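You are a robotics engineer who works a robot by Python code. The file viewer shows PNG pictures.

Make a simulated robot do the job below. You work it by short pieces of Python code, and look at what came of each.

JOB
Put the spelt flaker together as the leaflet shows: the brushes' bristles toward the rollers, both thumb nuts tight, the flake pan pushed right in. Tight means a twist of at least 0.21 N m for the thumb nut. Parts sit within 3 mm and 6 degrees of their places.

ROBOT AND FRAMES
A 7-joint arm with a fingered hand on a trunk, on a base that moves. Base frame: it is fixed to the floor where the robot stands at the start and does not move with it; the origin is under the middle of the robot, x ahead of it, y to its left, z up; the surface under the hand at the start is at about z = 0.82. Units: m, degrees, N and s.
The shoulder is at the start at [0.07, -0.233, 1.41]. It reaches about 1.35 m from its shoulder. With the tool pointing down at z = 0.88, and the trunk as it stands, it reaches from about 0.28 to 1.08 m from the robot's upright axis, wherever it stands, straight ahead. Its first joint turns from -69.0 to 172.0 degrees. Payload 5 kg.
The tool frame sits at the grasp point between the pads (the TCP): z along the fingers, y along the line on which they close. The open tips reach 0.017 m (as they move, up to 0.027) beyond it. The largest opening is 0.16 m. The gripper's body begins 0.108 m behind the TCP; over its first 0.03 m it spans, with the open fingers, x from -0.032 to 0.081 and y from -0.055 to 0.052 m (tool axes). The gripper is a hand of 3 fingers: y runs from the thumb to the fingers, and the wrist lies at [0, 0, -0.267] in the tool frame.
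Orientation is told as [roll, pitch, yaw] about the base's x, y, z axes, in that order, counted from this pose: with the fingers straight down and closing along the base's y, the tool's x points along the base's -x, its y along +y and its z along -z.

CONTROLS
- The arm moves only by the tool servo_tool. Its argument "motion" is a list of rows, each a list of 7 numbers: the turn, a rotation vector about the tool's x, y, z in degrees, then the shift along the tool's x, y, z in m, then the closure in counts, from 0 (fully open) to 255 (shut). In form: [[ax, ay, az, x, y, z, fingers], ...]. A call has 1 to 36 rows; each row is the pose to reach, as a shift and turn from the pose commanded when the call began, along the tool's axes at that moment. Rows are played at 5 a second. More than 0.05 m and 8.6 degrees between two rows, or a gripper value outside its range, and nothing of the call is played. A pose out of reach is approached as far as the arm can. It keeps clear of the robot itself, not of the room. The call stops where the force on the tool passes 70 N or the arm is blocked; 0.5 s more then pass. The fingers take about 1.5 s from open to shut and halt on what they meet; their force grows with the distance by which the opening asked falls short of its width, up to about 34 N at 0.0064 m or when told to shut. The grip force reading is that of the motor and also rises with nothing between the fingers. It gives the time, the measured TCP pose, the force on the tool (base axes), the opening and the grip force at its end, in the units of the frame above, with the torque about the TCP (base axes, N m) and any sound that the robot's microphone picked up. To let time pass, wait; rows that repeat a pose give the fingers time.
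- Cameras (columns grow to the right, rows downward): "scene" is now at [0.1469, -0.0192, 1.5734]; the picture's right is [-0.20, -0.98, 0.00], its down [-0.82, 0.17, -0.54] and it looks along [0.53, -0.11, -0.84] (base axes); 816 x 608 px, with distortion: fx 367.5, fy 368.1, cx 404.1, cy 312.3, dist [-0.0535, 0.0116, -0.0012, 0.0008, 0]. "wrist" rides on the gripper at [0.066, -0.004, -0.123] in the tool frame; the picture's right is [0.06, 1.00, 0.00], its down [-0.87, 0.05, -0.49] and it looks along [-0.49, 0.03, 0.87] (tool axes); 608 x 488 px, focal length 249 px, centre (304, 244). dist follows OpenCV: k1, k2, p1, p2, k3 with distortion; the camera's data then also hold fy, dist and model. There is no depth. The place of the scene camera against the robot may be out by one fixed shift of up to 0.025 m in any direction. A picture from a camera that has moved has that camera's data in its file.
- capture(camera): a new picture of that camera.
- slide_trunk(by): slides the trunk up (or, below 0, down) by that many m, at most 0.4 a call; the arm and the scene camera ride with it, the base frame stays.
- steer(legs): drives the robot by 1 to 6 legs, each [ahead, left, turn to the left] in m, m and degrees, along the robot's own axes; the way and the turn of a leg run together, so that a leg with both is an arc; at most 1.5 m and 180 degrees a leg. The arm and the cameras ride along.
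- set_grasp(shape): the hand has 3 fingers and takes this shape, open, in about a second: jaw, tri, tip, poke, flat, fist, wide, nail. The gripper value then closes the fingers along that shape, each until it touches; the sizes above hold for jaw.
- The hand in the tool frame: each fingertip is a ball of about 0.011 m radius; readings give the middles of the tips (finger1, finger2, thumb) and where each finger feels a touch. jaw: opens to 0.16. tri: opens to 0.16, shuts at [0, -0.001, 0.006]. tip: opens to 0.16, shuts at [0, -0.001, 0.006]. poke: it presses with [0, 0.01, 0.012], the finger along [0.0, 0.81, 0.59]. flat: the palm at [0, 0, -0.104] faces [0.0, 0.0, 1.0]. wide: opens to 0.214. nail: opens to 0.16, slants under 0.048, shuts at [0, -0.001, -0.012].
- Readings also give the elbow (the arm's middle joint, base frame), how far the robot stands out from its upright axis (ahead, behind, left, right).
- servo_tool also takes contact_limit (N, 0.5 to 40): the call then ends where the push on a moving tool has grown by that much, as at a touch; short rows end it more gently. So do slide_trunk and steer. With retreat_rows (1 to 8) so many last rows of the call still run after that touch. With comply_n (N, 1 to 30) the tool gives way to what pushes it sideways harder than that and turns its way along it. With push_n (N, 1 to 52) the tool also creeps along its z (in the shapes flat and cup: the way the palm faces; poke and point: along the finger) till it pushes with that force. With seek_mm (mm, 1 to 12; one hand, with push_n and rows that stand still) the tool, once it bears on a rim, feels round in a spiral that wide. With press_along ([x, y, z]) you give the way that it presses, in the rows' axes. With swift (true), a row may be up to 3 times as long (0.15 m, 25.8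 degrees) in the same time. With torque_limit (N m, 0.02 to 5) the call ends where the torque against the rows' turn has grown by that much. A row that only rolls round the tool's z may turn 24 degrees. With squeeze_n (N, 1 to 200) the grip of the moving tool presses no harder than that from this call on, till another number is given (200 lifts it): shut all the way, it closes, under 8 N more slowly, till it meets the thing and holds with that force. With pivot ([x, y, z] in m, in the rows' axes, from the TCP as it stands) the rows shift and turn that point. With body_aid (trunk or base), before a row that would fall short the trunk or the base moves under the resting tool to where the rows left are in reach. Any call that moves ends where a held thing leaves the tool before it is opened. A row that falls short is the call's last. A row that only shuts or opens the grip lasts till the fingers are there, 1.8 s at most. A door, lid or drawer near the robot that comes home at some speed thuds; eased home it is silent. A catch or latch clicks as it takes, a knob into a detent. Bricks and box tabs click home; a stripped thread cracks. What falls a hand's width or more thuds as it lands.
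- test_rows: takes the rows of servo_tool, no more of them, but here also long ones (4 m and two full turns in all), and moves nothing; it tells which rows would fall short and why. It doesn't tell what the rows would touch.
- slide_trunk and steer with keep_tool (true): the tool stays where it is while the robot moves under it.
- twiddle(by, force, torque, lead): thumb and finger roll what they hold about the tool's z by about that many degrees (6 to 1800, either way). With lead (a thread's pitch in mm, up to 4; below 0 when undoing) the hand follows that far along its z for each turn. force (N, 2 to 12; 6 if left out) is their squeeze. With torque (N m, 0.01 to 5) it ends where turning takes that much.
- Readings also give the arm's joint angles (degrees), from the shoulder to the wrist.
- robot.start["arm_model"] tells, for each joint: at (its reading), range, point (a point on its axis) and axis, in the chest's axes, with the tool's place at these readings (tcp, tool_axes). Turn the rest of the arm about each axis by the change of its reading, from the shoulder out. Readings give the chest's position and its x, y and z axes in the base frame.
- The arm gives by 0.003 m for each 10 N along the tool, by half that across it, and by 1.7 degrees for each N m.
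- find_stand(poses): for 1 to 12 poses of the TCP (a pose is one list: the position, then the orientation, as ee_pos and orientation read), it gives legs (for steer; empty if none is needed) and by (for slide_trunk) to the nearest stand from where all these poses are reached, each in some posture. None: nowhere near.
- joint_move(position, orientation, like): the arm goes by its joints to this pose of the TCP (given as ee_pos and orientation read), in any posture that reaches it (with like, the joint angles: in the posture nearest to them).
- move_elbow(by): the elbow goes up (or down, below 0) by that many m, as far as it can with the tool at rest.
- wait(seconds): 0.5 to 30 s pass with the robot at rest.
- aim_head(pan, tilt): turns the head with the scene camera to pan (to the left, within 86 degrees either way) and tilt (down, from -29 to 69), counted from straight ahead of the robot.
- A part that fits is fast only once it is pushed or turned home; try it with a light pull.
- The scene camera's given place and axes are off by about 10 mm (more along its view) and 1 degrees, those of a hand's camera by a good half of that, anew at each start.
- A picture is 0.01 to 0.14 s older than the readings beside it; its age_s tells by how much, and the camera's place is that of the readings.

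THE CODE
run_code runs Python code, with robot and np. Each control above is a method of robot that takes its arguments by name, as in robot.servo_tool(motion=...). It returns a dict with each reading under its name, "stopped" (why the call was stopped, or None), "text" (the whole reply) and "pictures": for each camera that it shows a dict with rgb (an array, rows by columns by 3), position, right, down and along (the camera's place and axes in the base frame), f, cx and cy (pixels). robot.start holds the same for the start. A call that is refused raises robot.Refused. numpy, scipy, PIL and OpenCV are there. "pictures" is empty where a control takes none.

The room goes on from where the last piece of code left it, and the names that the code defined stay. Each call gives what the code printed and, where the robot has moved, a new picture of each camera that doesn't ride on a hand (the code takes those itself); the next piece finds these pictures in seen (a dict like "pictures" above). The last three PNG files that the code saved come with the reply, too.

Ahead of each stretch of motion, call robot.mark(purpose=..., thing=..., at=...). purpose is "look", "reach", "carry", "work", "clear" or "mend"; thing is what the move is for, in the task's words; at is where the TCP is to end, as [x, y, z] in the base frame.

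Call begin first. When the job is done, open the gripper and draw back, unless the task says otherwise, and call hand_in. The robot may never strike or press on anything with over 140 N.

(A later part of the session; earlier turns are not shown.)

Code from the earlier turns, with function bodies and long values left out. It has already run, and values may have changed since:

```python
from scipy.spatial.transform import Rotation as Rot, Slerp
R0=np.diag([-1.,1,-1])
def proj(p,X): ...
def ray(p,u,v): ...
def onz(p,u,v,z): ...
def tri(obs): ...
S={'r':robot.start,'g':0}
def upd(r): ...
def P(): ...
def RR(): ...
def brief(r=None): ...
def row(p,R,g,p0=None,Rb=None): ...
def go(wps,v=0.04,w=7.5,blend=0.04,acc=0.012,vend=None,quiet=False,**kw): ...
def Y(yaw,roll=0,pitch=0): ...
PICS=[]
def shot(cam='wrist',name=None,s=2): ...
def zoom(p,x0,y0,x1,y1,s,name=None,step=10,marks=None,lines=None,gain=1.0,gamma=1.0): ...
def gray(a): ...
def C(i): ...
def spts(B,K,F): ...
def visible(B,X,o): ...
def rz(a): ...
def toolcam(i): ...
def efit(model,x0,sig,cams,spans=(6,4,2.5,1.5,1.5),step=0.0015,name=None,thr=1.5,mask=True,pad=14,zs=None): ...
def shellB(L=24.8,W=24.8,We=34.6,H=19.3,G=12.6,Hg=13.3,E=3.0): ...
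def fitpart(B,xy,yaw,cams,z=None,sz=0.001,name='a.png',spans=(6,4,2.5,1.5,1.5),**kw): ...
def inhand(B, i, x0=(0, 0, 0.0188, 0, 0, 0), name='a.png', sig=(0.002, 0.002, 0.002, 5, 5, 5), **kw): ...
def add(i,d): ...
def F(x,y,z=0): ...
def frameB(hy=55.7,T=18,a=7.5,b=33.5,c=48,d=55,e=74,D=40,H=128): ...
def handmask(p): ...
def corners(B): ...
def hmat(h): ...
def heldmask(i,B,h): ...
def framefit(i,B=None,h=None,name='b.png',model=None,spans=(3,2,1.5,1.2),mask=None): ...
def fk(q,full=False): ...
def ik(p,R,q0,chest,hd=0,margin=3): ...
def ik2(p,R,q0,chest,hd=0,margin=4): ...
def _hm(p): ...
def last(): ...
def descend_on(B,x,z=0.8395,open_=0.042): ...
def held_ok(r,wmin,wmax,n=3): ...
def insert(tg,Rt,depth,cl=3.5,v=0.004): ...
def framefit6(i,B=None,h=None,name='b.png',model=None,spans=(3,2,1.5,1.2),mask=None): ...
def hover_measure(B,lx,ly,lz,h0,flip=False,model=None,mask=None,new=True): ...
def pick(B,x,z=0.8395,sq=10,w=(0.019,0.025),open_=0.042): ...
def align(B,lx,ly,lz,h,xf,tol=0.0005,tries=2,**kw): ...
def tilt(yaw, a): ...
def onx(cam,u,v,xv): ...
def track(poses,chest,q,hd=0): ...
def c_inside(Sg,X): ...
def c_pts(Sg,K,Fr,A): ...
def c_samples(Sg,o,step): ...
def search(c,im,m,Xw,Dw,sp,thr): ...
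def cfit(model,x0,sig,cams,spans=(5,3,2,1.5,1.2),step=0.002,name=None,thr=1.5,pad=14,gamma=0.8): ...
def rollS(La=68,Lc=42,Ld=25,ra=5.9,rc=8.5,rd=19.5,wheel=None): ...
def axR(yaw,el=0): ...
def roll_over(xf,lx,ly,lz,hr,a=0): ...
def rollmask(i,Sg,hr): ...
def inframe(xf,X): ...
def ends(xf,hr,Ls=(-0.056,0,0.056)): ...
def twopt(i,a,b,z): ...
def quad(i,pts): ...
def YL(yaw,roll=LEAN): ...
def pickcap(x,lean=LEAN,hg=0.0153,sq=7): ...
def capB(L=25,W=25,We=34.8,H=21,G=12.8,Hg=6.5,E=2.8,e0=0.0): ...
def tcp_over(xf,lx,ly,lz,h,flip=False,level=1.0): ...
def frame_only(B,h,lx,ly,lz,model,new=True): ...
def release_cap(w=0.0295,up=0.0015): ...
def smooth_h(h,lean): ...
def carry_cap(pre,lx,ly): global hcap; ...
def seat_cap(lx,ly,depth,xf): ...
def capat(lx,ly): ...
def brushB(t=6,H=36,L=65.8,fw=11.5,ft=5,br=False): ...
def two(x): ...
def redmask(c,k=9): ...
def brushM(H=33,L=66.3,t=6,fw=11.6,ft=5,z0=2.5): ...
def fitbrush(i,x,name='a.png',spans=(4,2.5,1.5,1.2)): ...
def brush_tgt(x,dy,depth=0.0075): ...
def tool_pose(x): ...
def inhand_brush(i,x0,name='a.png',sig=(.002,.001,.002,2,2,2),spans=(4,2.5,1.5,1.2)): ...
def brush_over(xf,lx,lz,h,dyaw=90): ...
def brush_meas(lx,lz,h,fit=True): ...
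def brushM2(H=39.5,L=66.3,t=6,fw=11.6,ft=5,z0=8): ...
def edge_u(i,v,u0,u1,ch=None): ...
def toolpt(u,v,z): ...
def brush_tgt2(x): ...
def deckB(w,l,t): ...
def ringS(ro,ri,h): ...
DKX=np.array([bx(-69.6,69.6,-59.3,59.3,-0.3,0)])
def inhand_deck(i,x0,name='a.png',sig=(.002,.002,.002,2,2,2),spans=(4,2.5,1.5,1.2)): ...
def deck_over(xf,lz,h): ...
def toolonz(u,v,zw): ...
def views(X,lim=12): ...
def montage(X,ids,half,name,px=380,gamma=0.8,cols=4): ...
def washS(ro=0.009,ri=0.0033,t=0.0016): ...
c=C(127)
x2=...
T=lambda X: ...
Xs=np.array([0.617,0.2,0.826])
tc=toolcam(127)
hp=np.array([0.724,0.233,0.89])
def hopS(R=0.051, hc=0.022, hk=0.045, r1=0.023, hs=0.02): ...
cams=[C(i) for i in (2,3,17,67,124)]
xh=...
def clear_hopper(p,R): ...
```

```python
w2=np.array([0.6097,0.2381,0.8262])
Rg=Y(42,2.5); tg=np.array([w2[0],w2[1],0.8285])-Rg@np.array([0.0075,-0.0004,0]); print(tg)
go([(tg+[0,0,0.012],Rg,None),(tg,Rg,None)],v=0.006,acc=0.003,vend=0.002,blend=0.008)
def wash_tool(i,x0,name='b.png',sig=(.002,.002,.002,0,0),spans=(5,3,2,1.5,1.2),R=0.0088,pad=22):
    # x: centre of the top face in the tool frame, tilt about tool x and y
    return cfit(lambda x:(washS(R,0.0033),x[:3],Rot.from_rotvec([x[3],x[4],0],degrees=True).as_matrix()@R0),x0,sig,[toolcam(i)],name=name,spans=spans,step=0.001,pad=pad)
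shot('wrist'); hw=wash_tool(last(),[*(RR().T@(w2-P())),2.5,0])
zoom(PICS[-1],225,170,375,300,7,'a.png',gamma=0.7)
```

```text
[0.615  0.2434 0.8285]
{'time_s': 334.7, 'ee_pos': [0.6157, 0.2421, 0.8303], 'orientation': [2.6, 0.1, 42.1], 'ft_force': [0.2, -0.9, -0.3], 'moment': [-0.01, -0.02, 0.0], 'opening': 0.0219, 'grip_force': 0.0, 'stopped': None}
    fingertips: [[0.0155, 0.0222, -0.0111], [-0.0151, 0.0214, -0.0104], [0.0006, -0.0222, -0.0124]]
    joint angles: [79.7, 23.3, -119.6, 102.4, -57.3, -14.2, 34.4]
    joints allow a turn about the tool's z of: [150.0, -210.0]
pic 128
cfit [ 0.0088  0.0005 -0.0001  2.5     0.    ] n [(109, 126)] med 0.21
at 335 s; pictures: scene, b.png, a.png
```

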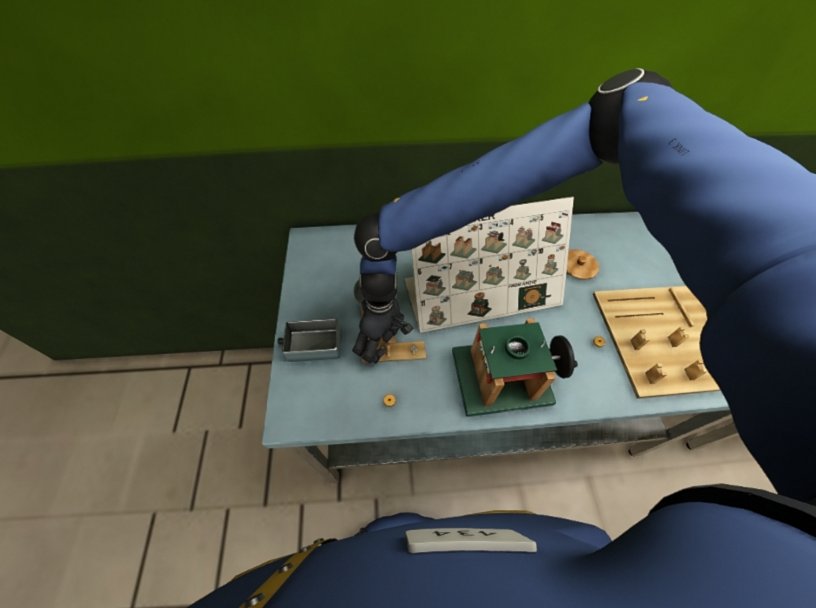

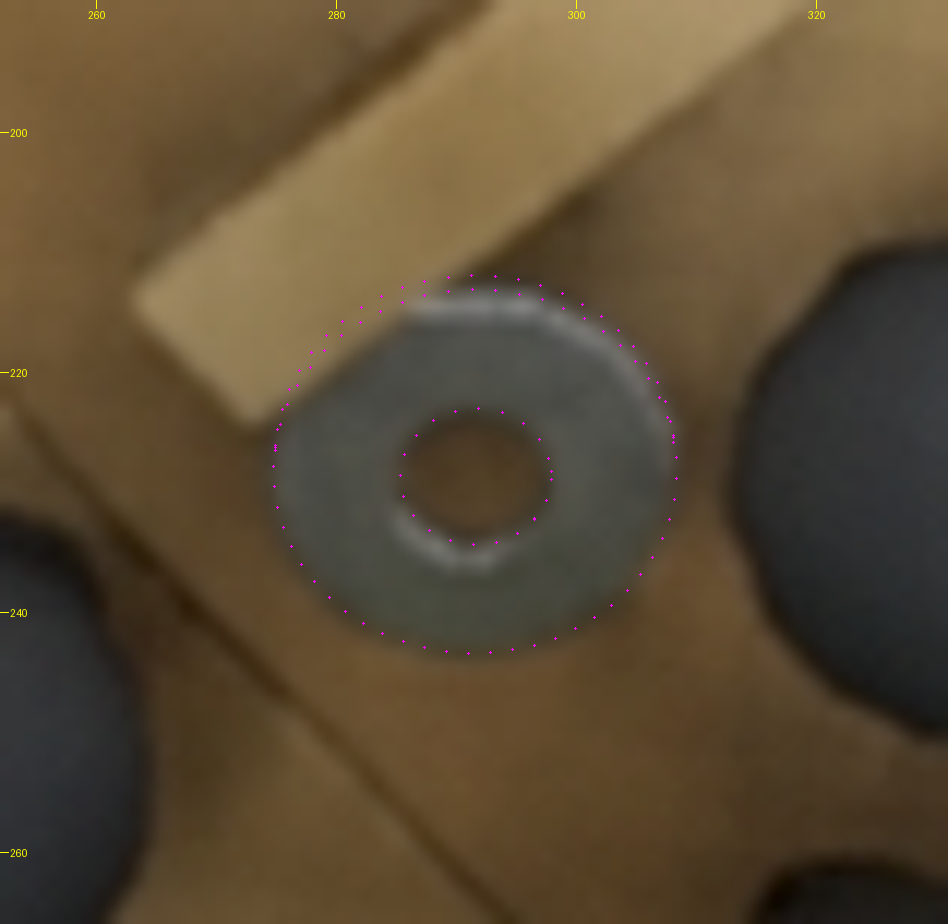

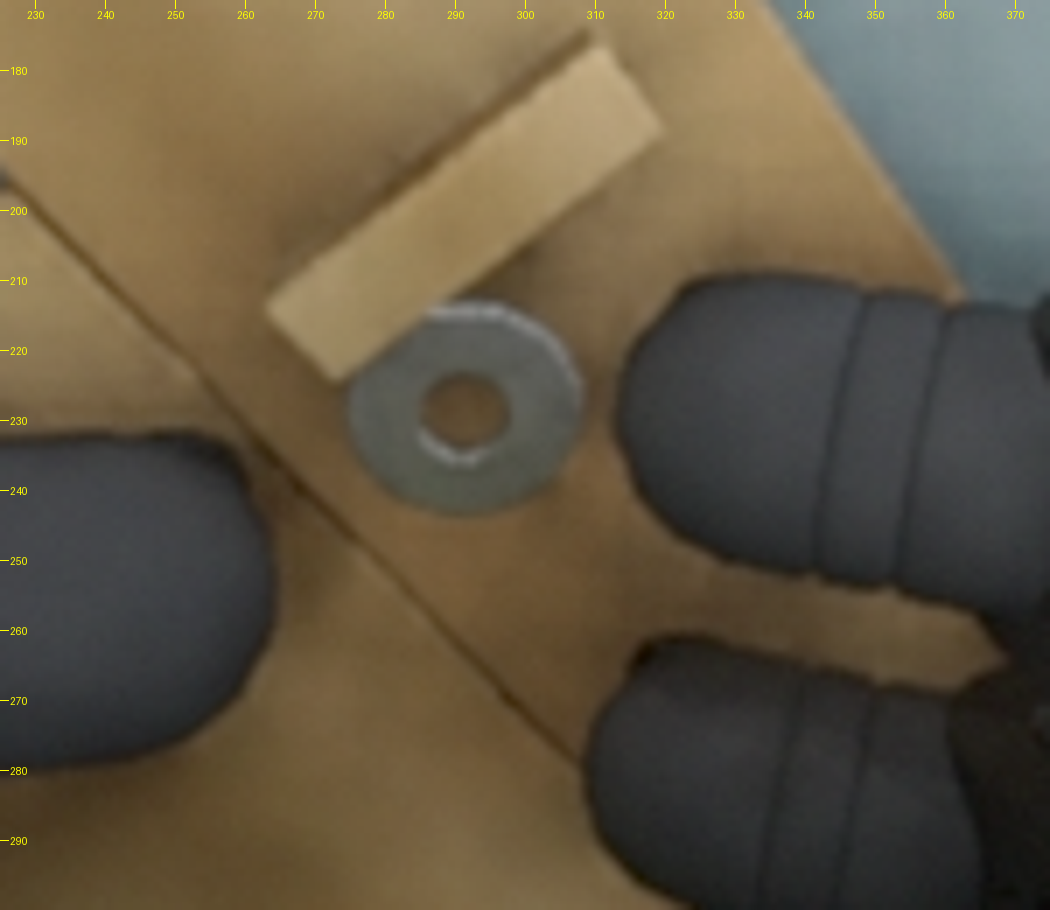

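```python
g=S['g']
r=upd(robot.servo_tool(motion=[[0,0,0,0,0.0005,0,g]]*5,push_n=3)); brief(r)
shot('wrist'); hw=wash_tool(last(),[0.0075,0,-0.0025,2.5,0],R=0.009)
zoom(PICS[-1],225,170,375,300,7,'a.png',gamma=0.7)
```

```text
{'time_s': 335.9, 'ee_pos': [0.6158, 0.2437, 0.8254], 'orientation': [2.6, 0.1, 42.1], 'ft_force': [0.0, -0.5, 1.7], 'moment': [-0.03, -0.03, -0.01], 'opening': 0.0219, 'grip_force': 0.1, 'stopped': None}
    mean force: [0.2, 0.05, 0.25]
    fingertips: [[0.0155, 0.0222, -0.0111], [-0.0151, 0.0214, -0.0104], [0.0006, -0.0222, -0.0124]]
    touch: [-, -, [-0.0003, -0.024, -0.001]]
    joint angles: [79.3, 23.1, -119.6, 101.9, -57.1, -14.4, 34.2]
    joints allow a turn about the tool's z of: [150.0, -210.0]
pic 129
cfit [ 0.0077 -0.0002 -0.0012  2.5     0.    ] n [(109, 128)] med 0.2
at 336 s; pictures: scene, b.png, a.png
```

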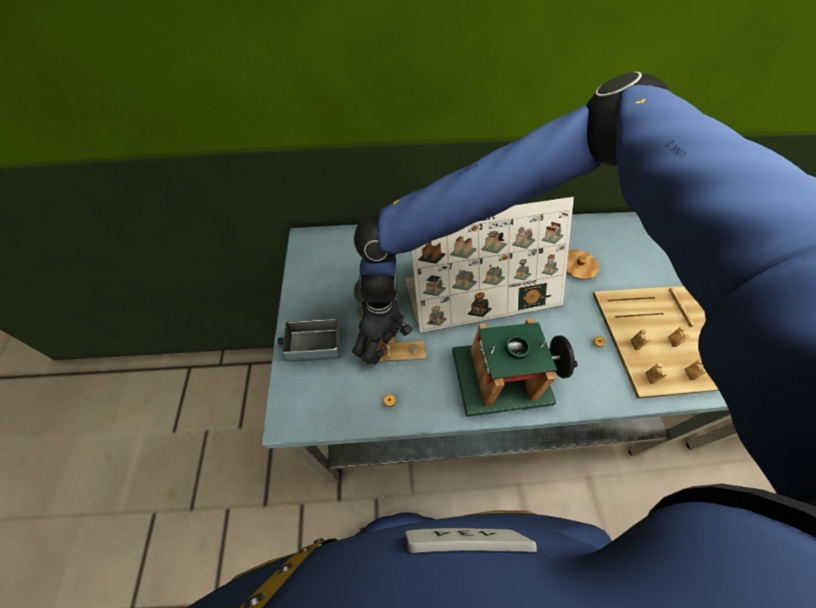

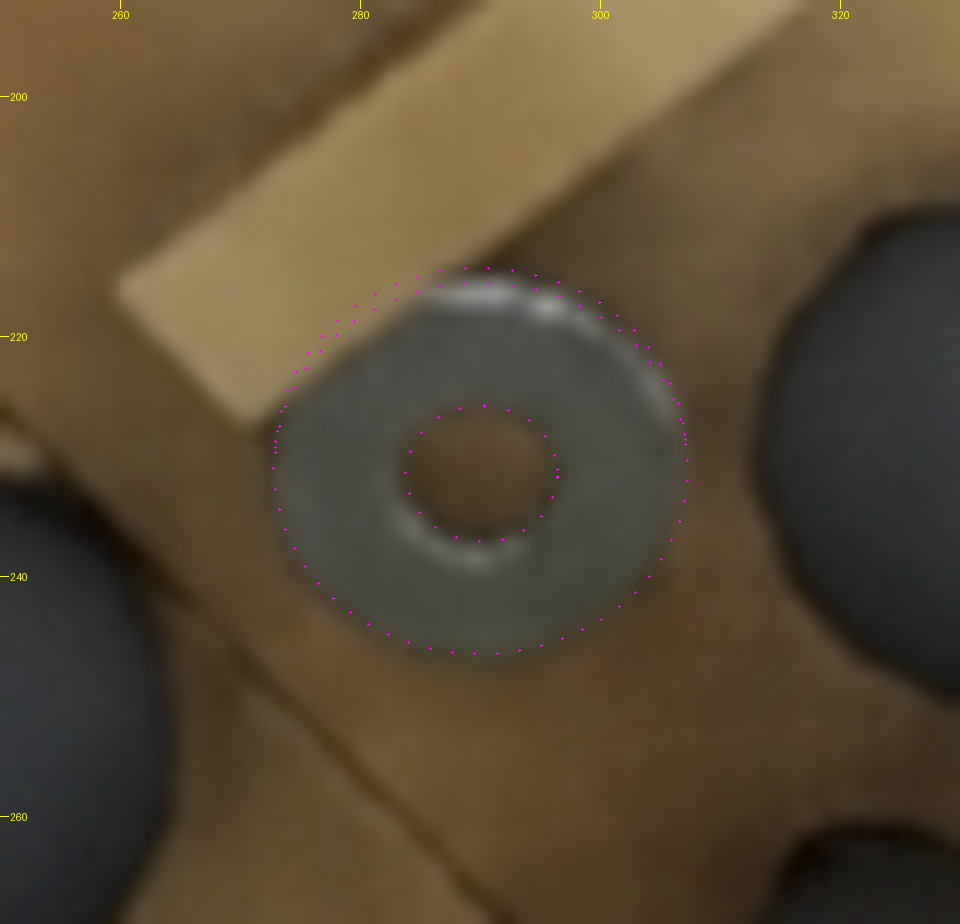

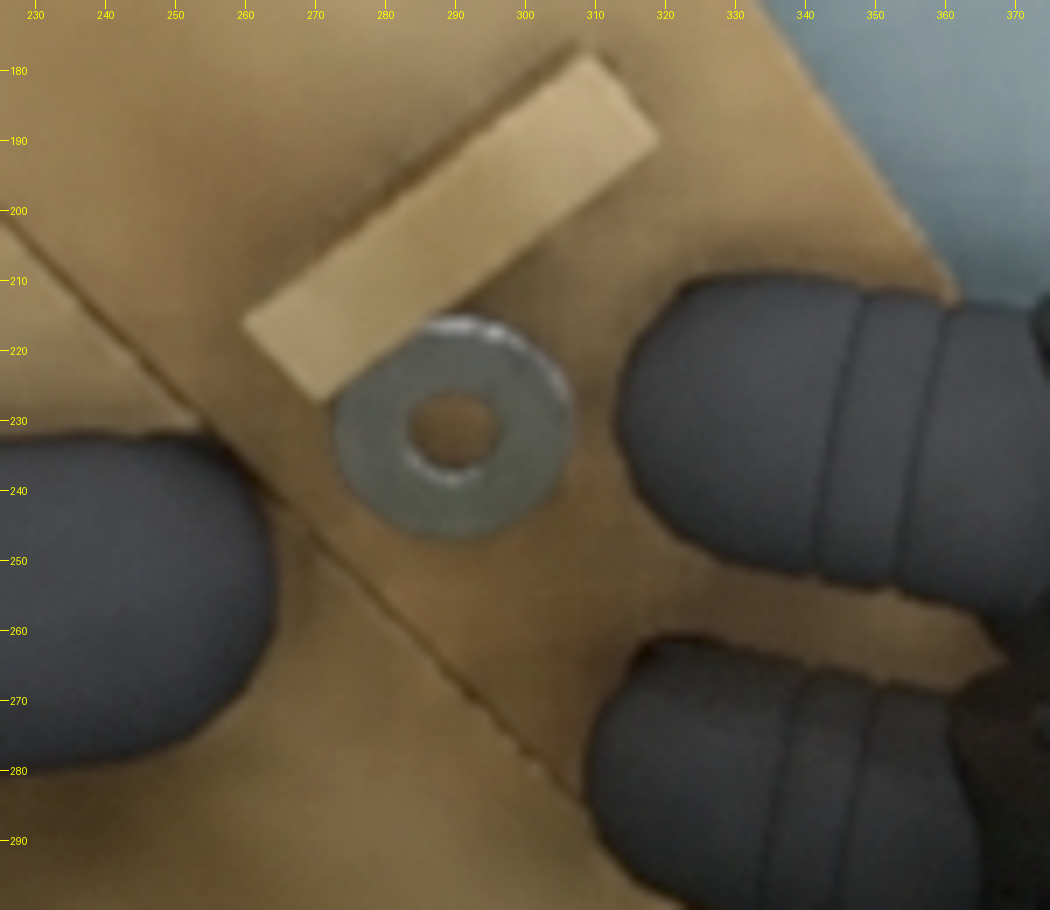

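```python
g=S['g']; pp=P(); Rn=Y(42.1,1.4,0.1)
r=upd(robot.servo_tool(motion=[row(pp,Rn,g)]*4,push_n=3)); brief(r)
t=[l for l in r['text'].split('\n') if l.startswith('touch')]
if t and not t[0].startswith('touch: [-'):
    r=upd(robot.servo_tool(motion=[[0,0,0,0,0,0,255]]*2,push_n=3,squeeze_n=5)); S['g']=255; brief(r)
shot('wrist'); zoom(PICS[-1],225,170,375,300,7,'a.png',gamma=0.6)
```

```text
{'time_s': 336.9, 'ee_pos': [0.6149, 0.2434, 0.8252], 'orientation': [1.5, 0.2, 42.2], 'ft_force': [0.3, 1.0, 2.0], 'moment': [-0.07, 0.02, 0.02], 'opening': 0.022, 'grip_force': 0.1, 'stopped': None}
    mean force: [0.36, 0.27, 1.92]
    fingertips: [[0.0155, 0.0222, -0.0111], [-0.0151, 0.0214, -0.0104], [0.0003, -0.0223, -0.0142]]
    touch: [-, -, [-0.0004, -0.0228, -0.0022]]
    joint angles: [79.4, 22.6, -119.9, 102.0, -57.8, -15.3, 35.0]
    joints allow a turn about the tool's z of: [140.0, -210.0]
pic 130
at 337 s; pictures: scene, a.png
```

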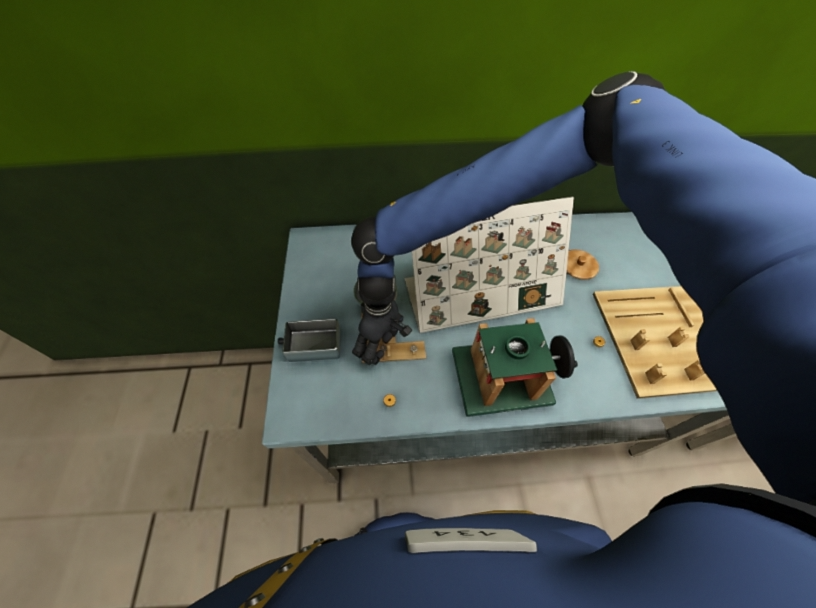

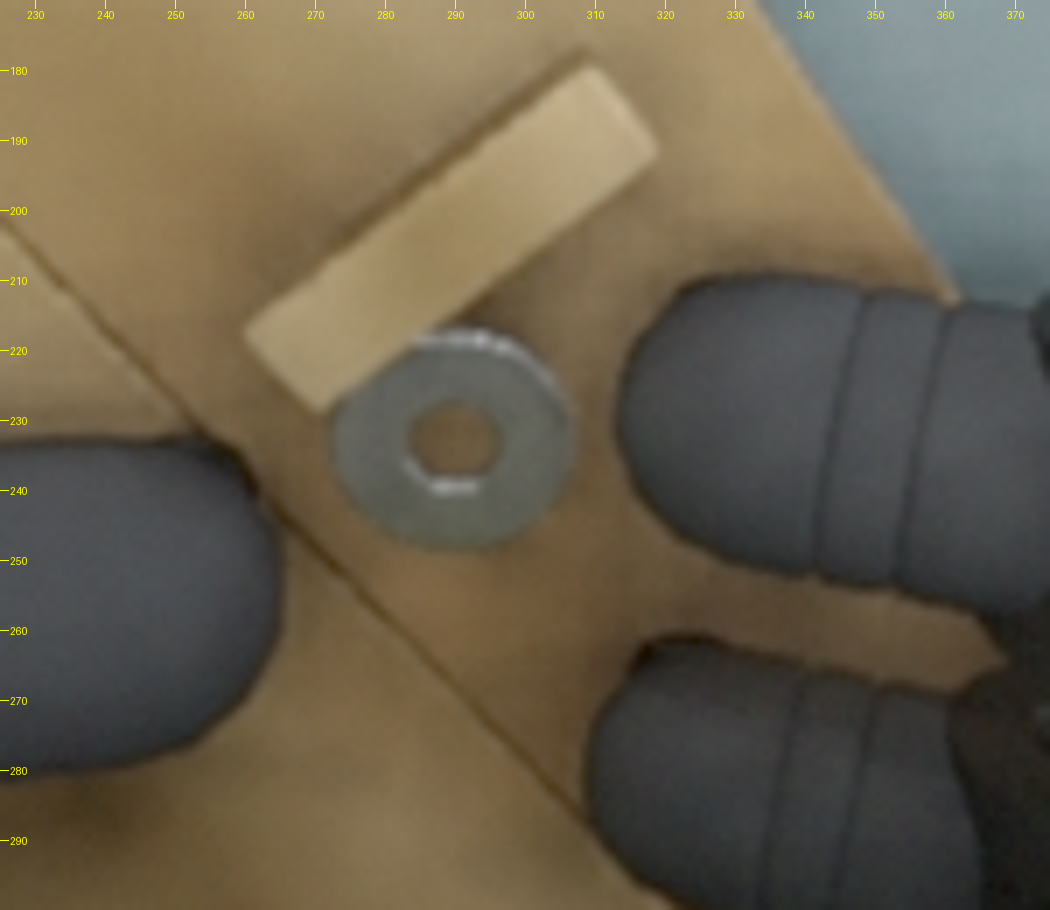

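```python
g=S['g']; pp=P()+RR()@np.array([-0.0005,0,0]); Rn=Y(42.1,-0.4,0.0)
r=upd(robot.servo_tool(motion=[row(pp,Rn,g)]*5,push_n=3.5)); brief(r)
t=[l for l in r['text'].split('\n') if l.startswith('touch')]
shot('wrist'); hw=wash_tool(last(),[0.0075,0,-0.0025,0,0],R=0.009)
if t and not t[0].startswith('touch: [-') and abs(hw[0]-0.0075)<0.0013:
    r=upd(robot.servo_tool(motion=[[0,0,0,0,0,0,255]]*2,push_n=3,squeeze_n=5)); S['g']=255; brief(r)
    shot('wrist')
zoom(PICS[-1],225,170,375,300,7,'a.png',gamma=0.6)
```

```text
{'time_s': 338.1, 'ee_pos': [0.615, 0.2438, 0.8252], 'orientation': [-0.4, 0.0, 42.2], 'ft_force': [-1.5, -0.8, 4.7], 'moment': [0.0, 0.0, -0.01], 'opening': 0.0224, 'grip_force': 0.1, 'stopped': None}
    mean force: [-1.11, 0.14, 4.04]
    fingertips: [[0.0145, 0.0208, -0.0121], [-0.0147, 0.0217, -0.0124], [0.0007, -0.0248, -0.013]]
    touch: [[0.015, 0.0194, -0.0012], [-0.0152, 0.0197, -0.0013], [0.0012, -0.0212, -0.0014]]
    joint angles: [79.5, 21.8, -120.2, 102.4, -58.6, -17.1, 36.3]
    joints allow a turn about the tool's z of: [140.0, -220.0]
pic 131
cfit [ 0.0075 -0.0005 -0.0022  0.      0.    ] n [(109, 128)] med 0.22
{'time_s': 339.0, 'ee_pos': [0.6151, 0.2442, 0.8251], 'orientation': [-0.3, 0.0, 42.2], 'ft_force': [0.0, 0.8, 1.9], 'moment': [-0.04, 0.05, -0.02], 'opening': 0.0078, 'grip_force': 0.0, 'stopped': None}
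    mean force: [0.41, 0.18, 2.85]
    fingertips: [[0.0158, 0.0149, -0.011], [-0.015, 0.0126, -0.0116], [-0.0007, -0.0182, -0.0125]]
    touch: [[0.0118, 0.0113, -0.0011], -, [0.0045, -0.0118, -0.0008]]
    joint angles: [79.5, 21.8, -120.2, 102.4, -58.6, -17.1, 36.4]
    joints allow a turn about the tool's z of: [140.0, -220.0]
pic 132
at 339 s; pictures: scene, b.png, a.png
```

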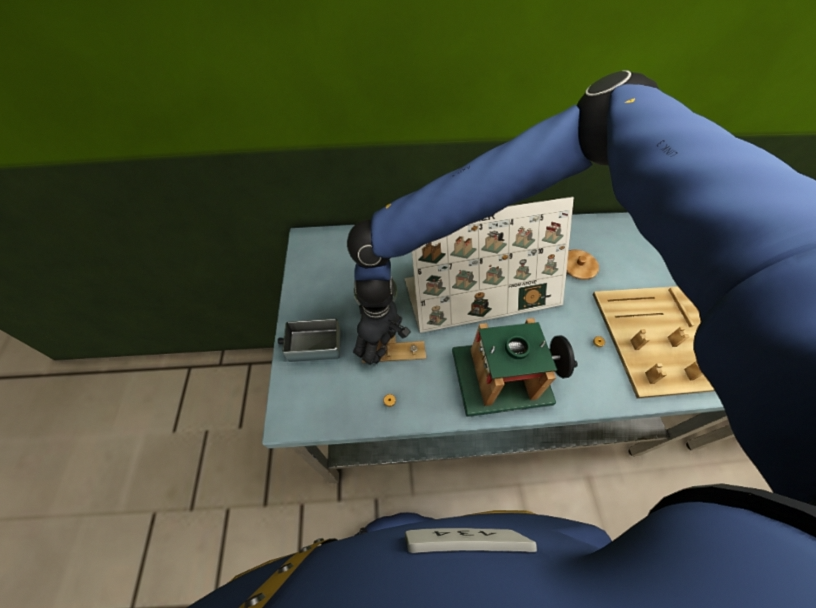

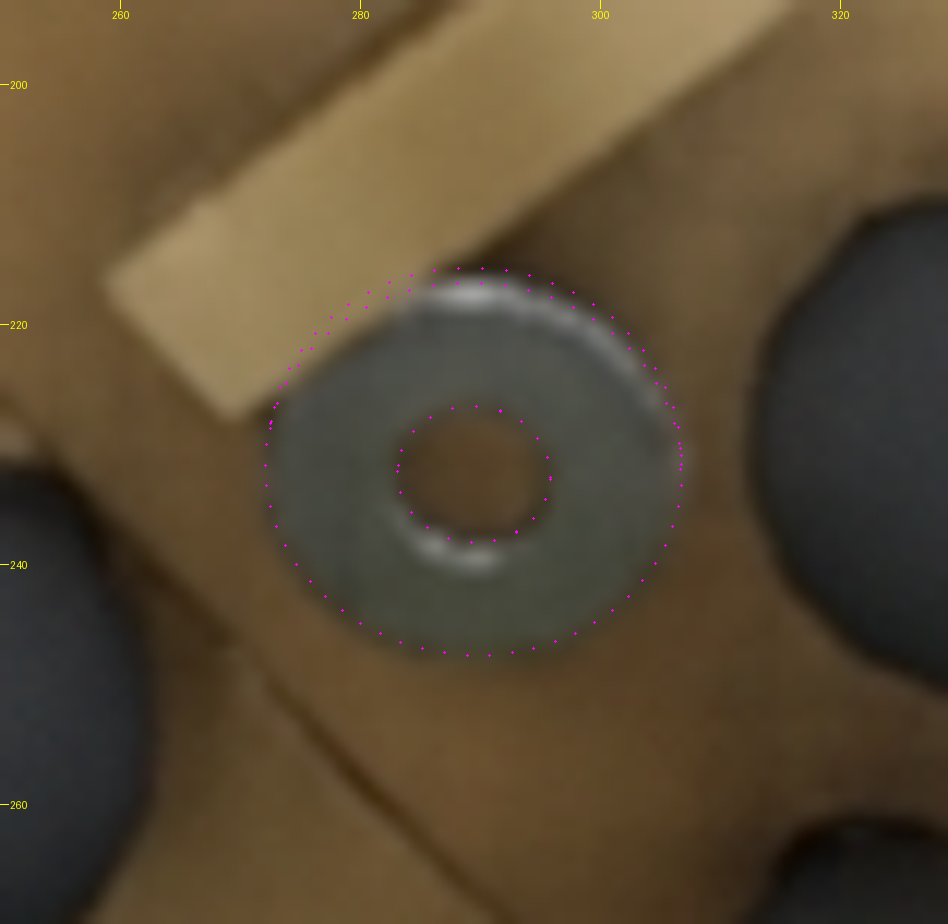

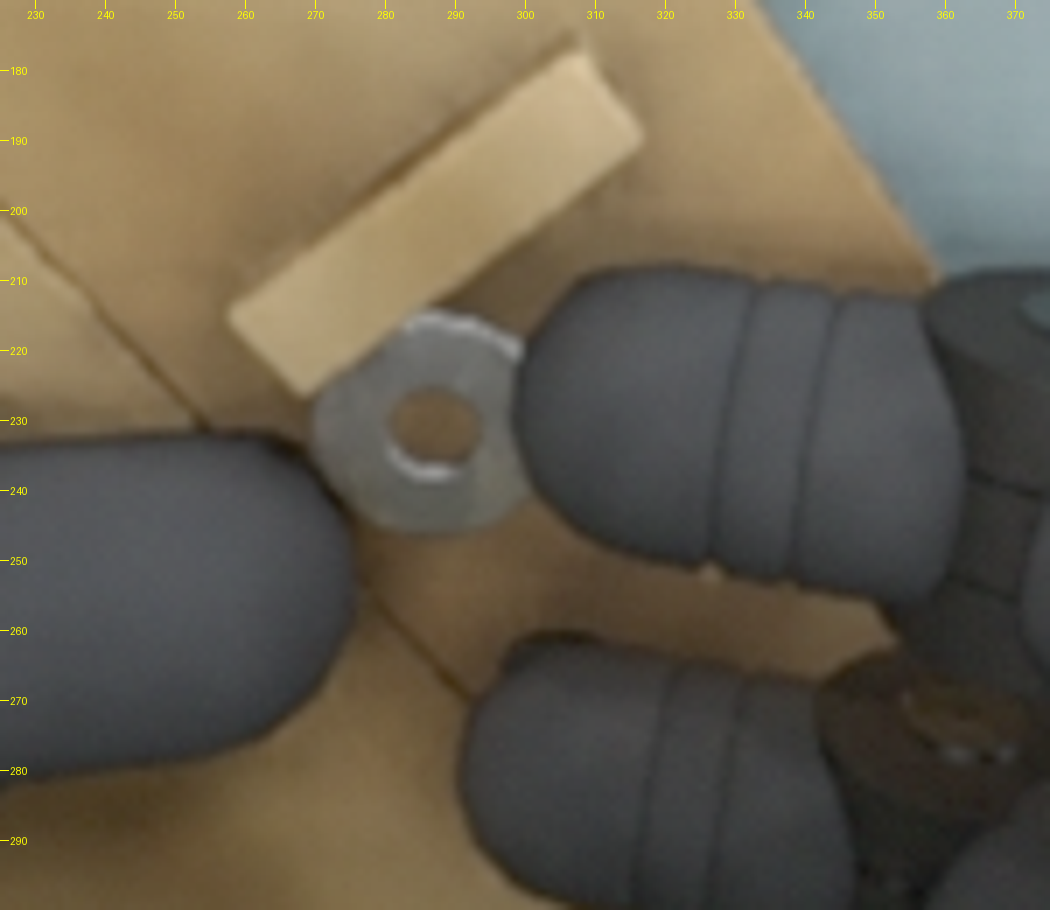

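```python
r=upd(robot.servo_tool(motion=[[0,0,0,0,0,0,255]]*3,push_n=2)); brief(r)
shot('wrist'); zoom(PICS[-1],225,170,375,300,7,'a.png',gamma=0.6)
```

```text
{'time_s': 339.8, 'ee_pos': [0.6154, 0.2438, 0.8248], 'orientation': [-0.2, 0.0, 42.1], 'ft_force': [0.1, -0.2, 3.3], 'moment': [-0.05, 0.02, 0.01], 'opening': 0.006, 'grip_force': 4.7, 'stopped': None}
    mean force: [0.4, -0.23, 2.65]
    fingertips: [[0.0158, 0.0149, -0.011], [-0.0148, 0.009, -0.0129], [-0.0002, -0.0172, -0.0129]]
    touch: [[0.0106, 0.0093, -0.0015], -, [0.0058, -0.0098, -0.0025]]
    joint angles: [79.5, 21.8, -120.2, 102.4, -58.7, -17.1, 36.3]
    joints allow a turn about the tool's z of: [140.0, -220.0]
pic 133
at 340 s; pictures: scene, a.png
```

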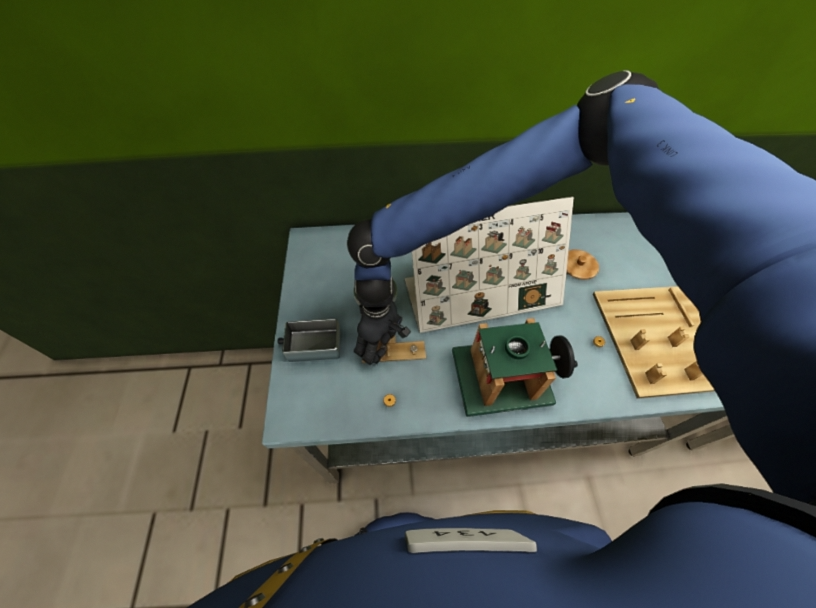

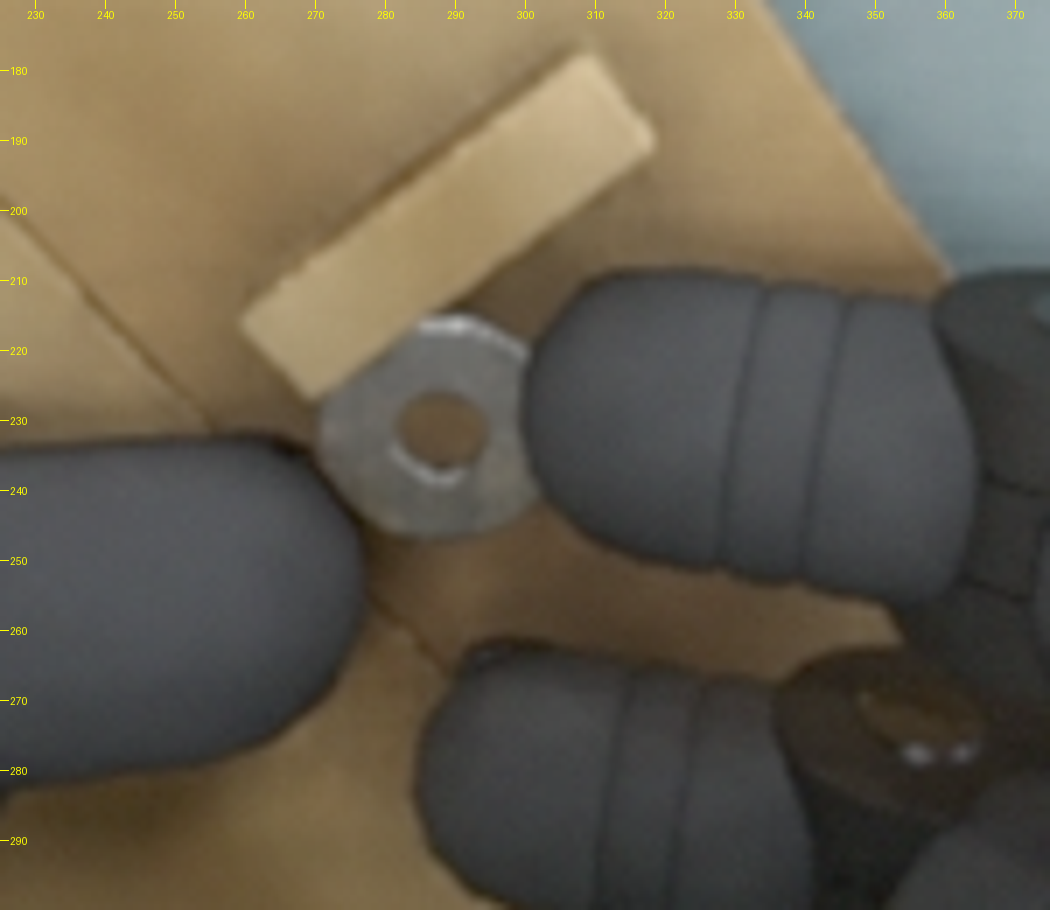

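```python
robot.mark(purpose="carry",thing="washer",at=[0.478,0.025,0.982])
go([(P()+[0,0,0.016],RR(),None)],v=0.006,acc=0.003)
shot('wrist'); zoom(PICS[-1],225,170,375,300,7,'a.png',gamma=0.6)
hw=wash_tool(last(),[0.0078,-0.001,-0.0022,0,0],R=0.009,sig=(.002,.002,.0005,8,15))
```

```text
{'time_s': 341.1, 'ee_pos': [0.6157, 0.2436, 0.8401], 'orientation': [-0.3, 0.1, 42.2], 'ft_force': [-0.2, 0.1, 0.2], 'moment': [-0.01, 0.0, -0.02], 'opening': 0.0054, 'grip_force': 5.3, 'stopped': None}
    fingertips: [[0.0151, 0.0165, -0.0109], [-0.0148, 0.009, -0.0129], [0.0008, -0.0166, -0.0124]]
    touch: [[0.0091, 0.0089, -0.0002], -, [0.0068, -0.0087, -0.0024]]
    joint angles: [80.4, 22.3, -119.5, 103.8, -59.7, -16.8, 37.2]
    joints allow a turn about the tool's z of: [140.0, -220.0]
pic 134
cfit [ 0.0067 -0.0007  0.0014  0.7998 -4.7693] n [(96, 101)] med 0.21
at 341 s; pictures: scene, a.png, b.png
```

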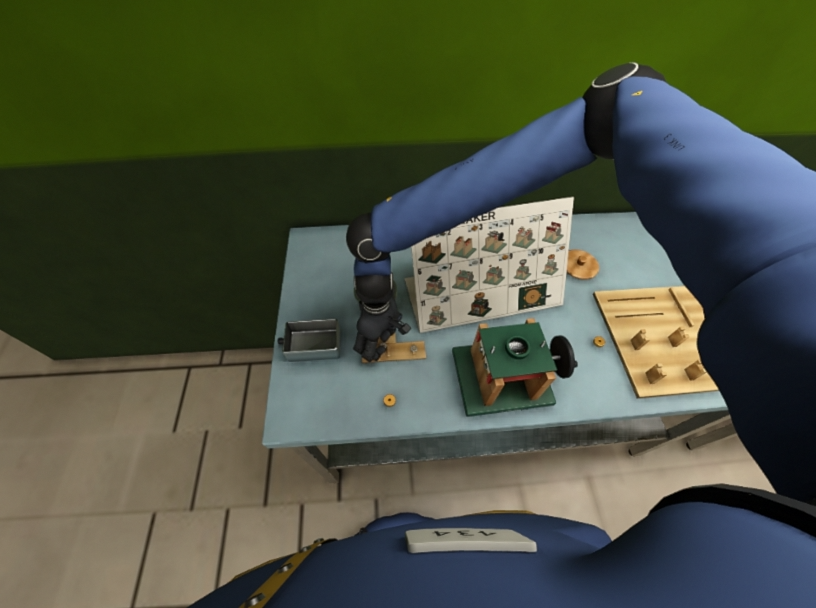

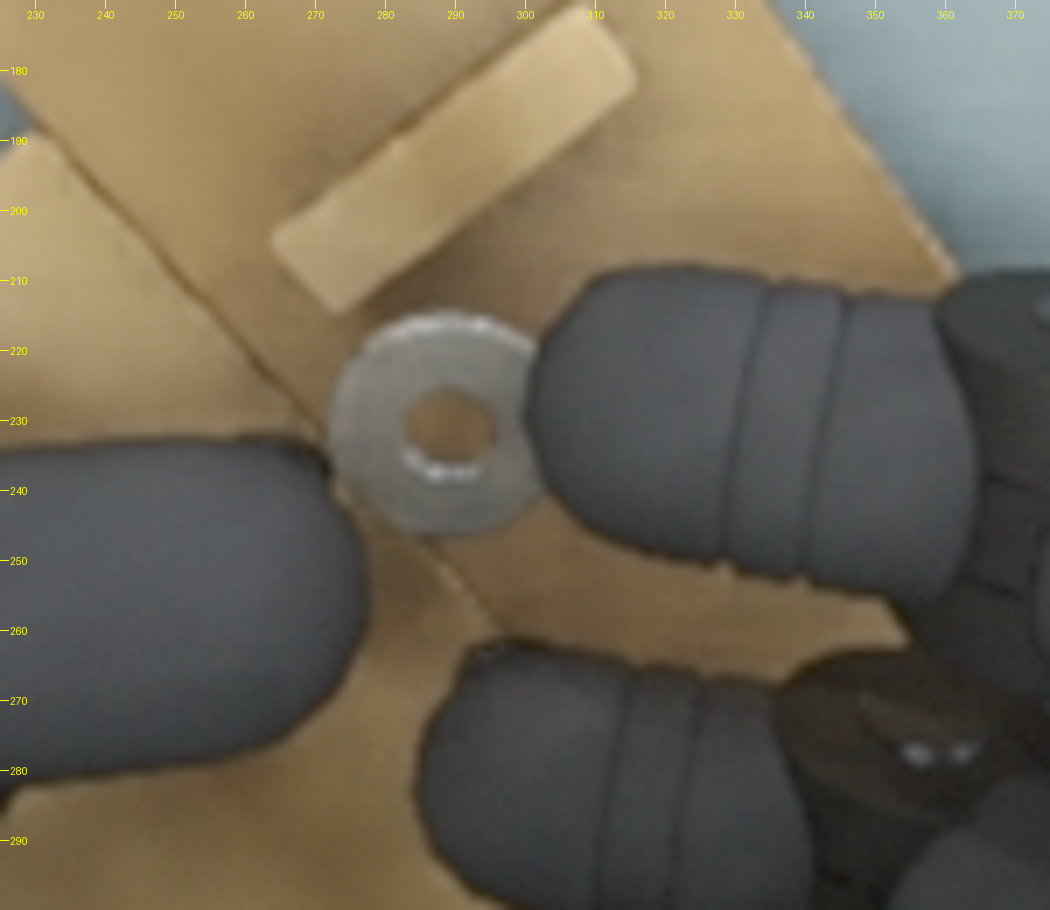

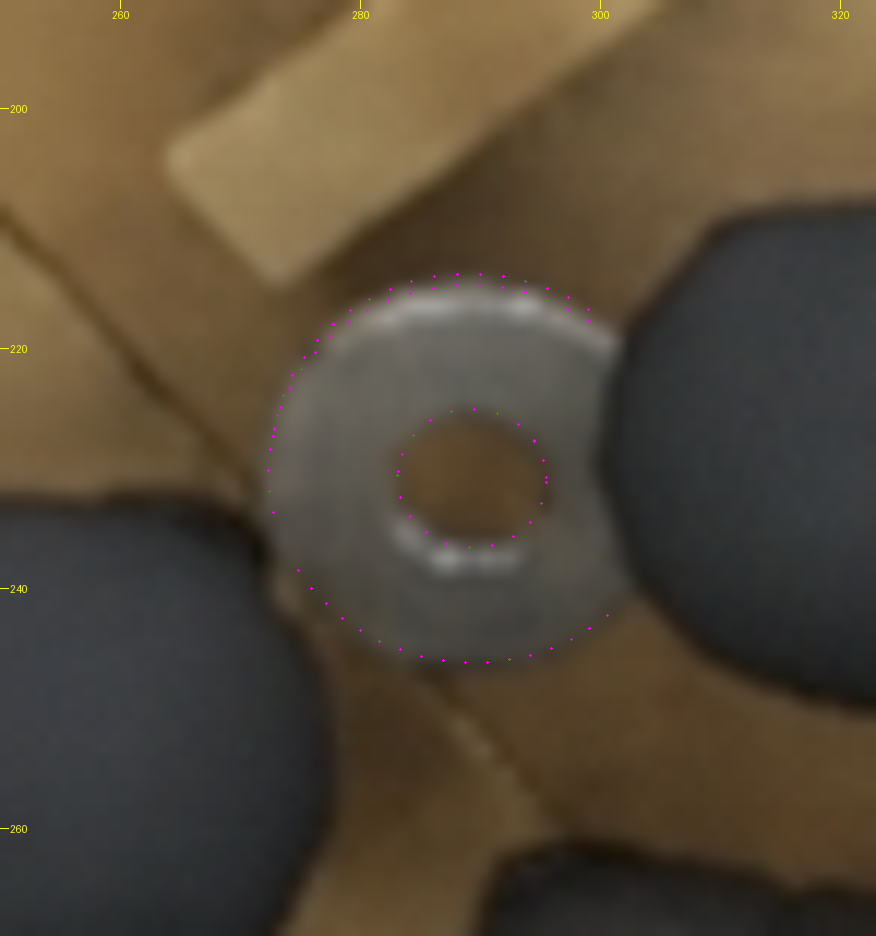

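```python
FN3=np.array([0.4732,-0.0381,0.9704,-4.35]); ZS=0.9978
studL=FN3[:3]+rz(FN3[3])@[0,0.0559,0]; studR=FN3[:3]+rz(FN3[3])@[0,-0.0559,0]; studL[2]=studR[2]=ZS
hW=onz(toolcam(134),289.3,230.7,-0.0015); print(hW)
Rg=Y(42.2,0,0); tg=studL+[0,0,0.008+0.0016]-Rg@hW; print(tg)
p=P()
r=go([([p[0]-0.005,p[1],0.90],Rg,None),([0.54,0.15,1.015],Rg,None),([tg[0]+0.005,tg[1]+0.02,1.02],Rg,None),(tg,Rg,None)],v=0.02,acc=0.003,vend=0.003,blend=0.03)
shot('wrist','w.png'); zoom(PICS[-1],245,180,335,270,11,'a.png',gamma=0.6)
```

```text
[ 0.0083 -0.0007 -0.0015]
[0.4831 0.0237 1.0059]
{'time_s': 346.3, 'ee_pos': [0.4832, 0.0239, 1.0048], 'orientation': [0.0, -0.2, 42.1], 'ft_force': [0.4, -0.1, 0.6], 'moment': [-0.01, 0.01, 0.0], 'opening': 0.0052, 'grip_force': 5.1, 'stopped': None}
    fingertips: [[0.0138, 0.0157, -0.0108], [-0.0148, 0.009, -0.0129], [-0.0004, -0.0171, -0.0121]]
    touch: [[0.0087, 0.0074, -0.0007], -, [0.0068, -0.0087, -0.0012]]
    joint angles: [94.2, 52.2, -121.9, 134.8, -67.2, -18.2, 35.9]
    joints allow a turn about the tool's z of: [130.0, -210.0]
pic 135
at 346 s; pictures: scene, w.png, a.png
```

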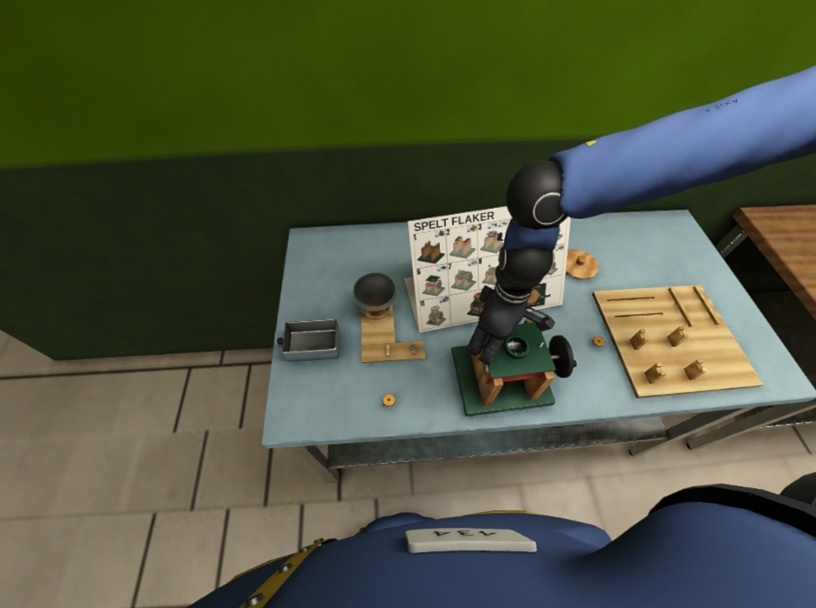

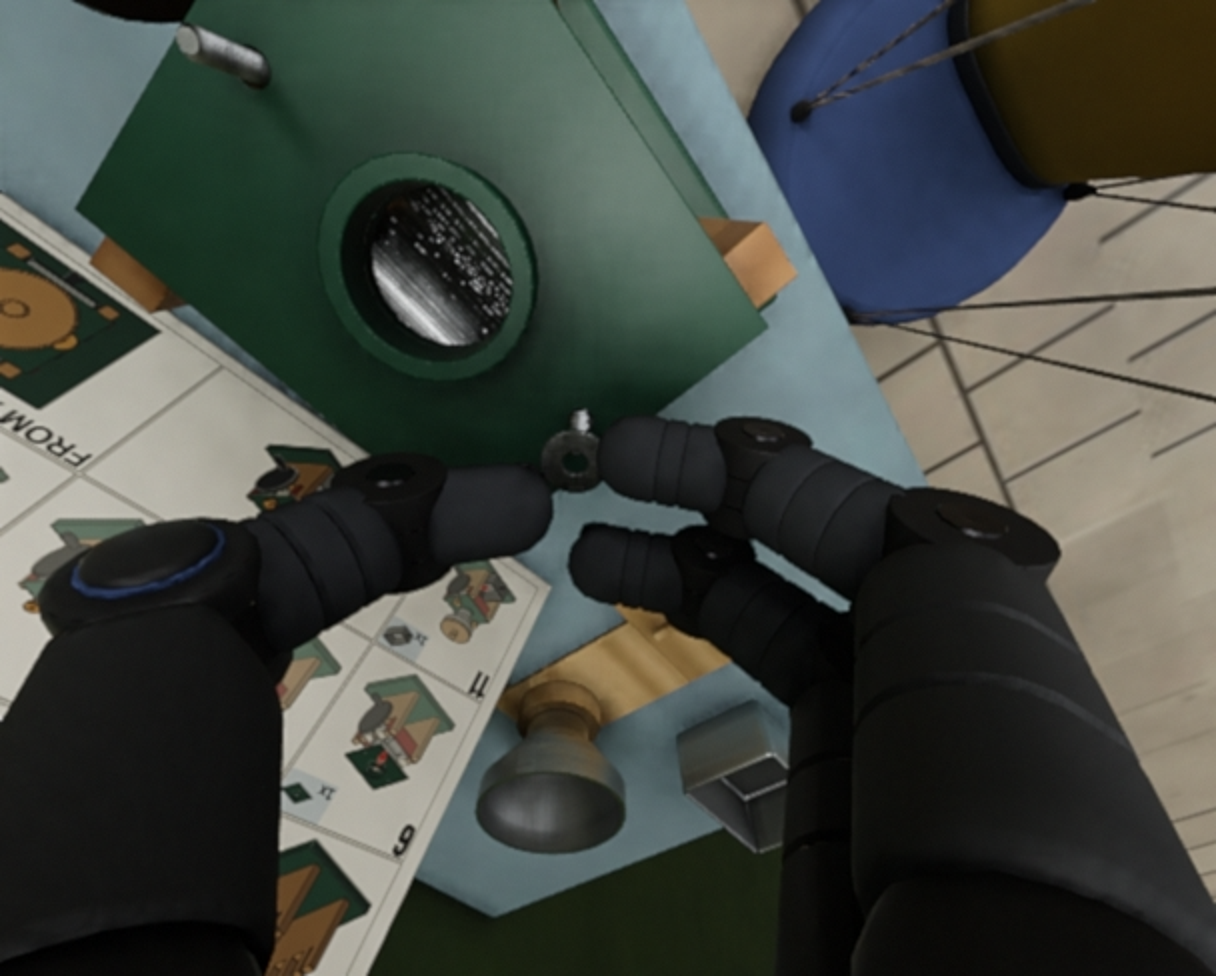

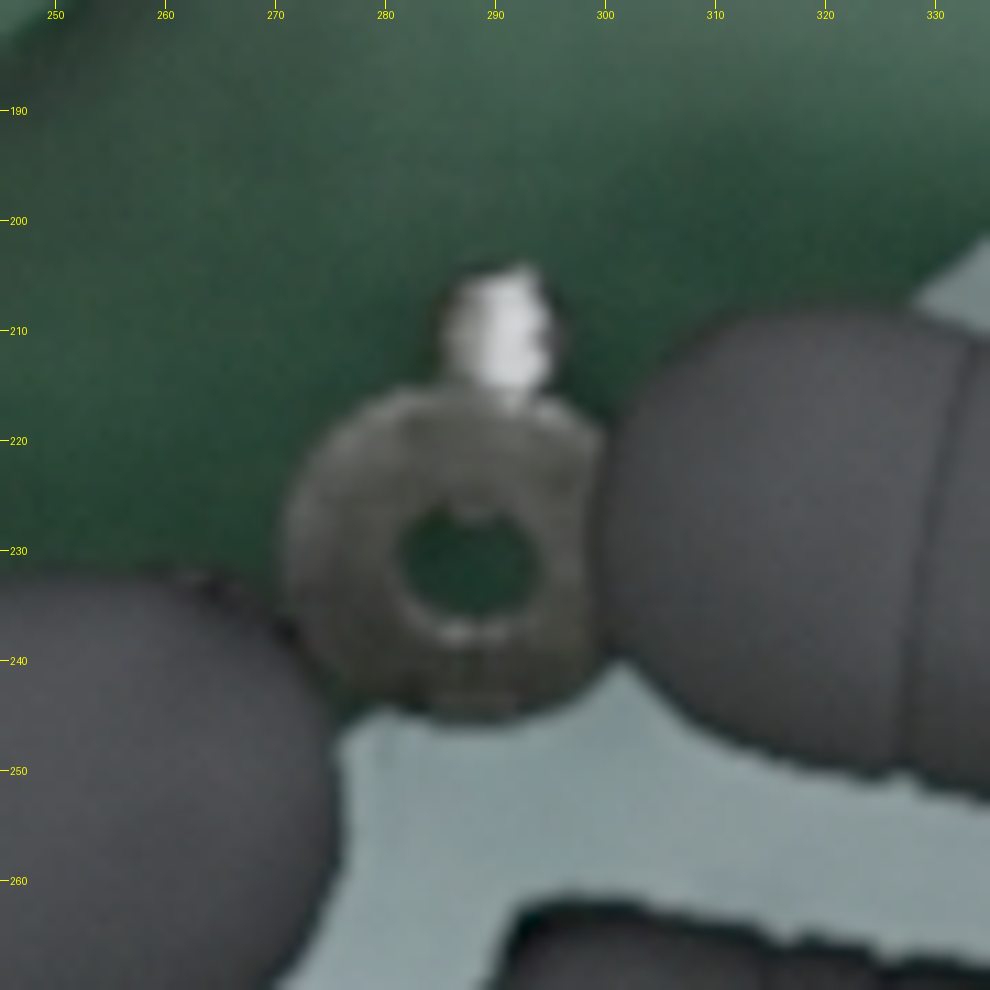

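```python
def deck_tool(i,name='b.png',mask=None):
    p=PICS[i]; R=p['tR']; x0=np.r_[R.T@(FN3[:3]+[0,0,0.0059]-p['tp']),0,0,0]; Rb=R.T@rz(FN3[3]+90)
    c=toolcam(i)
    if mask is not None: c['mask']=mask
    x=efit(lambda x:(DKX,x[:3],Rot.from_rotvec(x[3:],degrees=True).as_matrix()@Rb),x0,(.002,.002,.0015,.3,.3,.5),[c],name=name,spans=(4,2.5,1.5,1.2),step=0.003)
    return x[:3],Rot.from_rotvec(x[3:],degrees=True).as_matrix()@Rb
o,Rd=deck_tool(135); tc=toolcam(135)
for s in (1,-1):
    b=o+Rd@[s*0.0559,0,0]; t=o+Rd@[s*0.0559,0,0.0215]; print(s,'base',b*1000,proj(tc,b),'top',t*1000,proj(tc,t))
# the other stud shows its whole length: fit its height
xs=cfit(lambda x:(np.array([[0,x[2]-0.0006,x[3],x[3]],[x[2]-0.0006,x[2],x[3],x[3]-0.0006]]),o+Rd@[-0.0559+x[0],x[1],0],Rd),[0,0,0.0215,0.003],[.001,.001,.002,.0003],[tc],name='a.png',step=0.001,spans=(4,3,2,1.5))
hw=wash_tool(135,[0.0083,-0.0014,-0.0015,0,0],R=0.009,sig=(.002,.002,.0002,6,10),name='c.png',spans=(2.5,1.5,1.2))
```

```text
fit [ 0.0484 -0.0398  0.0278 -0.3214 -0.1359 -0.3273] n [(88, 95)] med 0.12
1 base [ 8.1273 -1.085  27.6007] [[290.3745 210.2558]] top [ 8.1029 -1.2053  6.101 ] [[288.8341 224.8137]]
-1 base [ 88.715  -78.5752  27.9429] [[125.6452  34.1278]] top [ 88.6906 -78.6955   6.4432] [[90.5499 20.0863]]
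cfit [0.0013 0.0012 0.0243 0.0028] n [(79, 103)] med 0.16
cfit [ 0.0079 -0.0015 -0.0015 -1.7085  1.4388] n [(35, 35)] med 0.25
at 346 s; pictures: b.png, a.png, c.png
```

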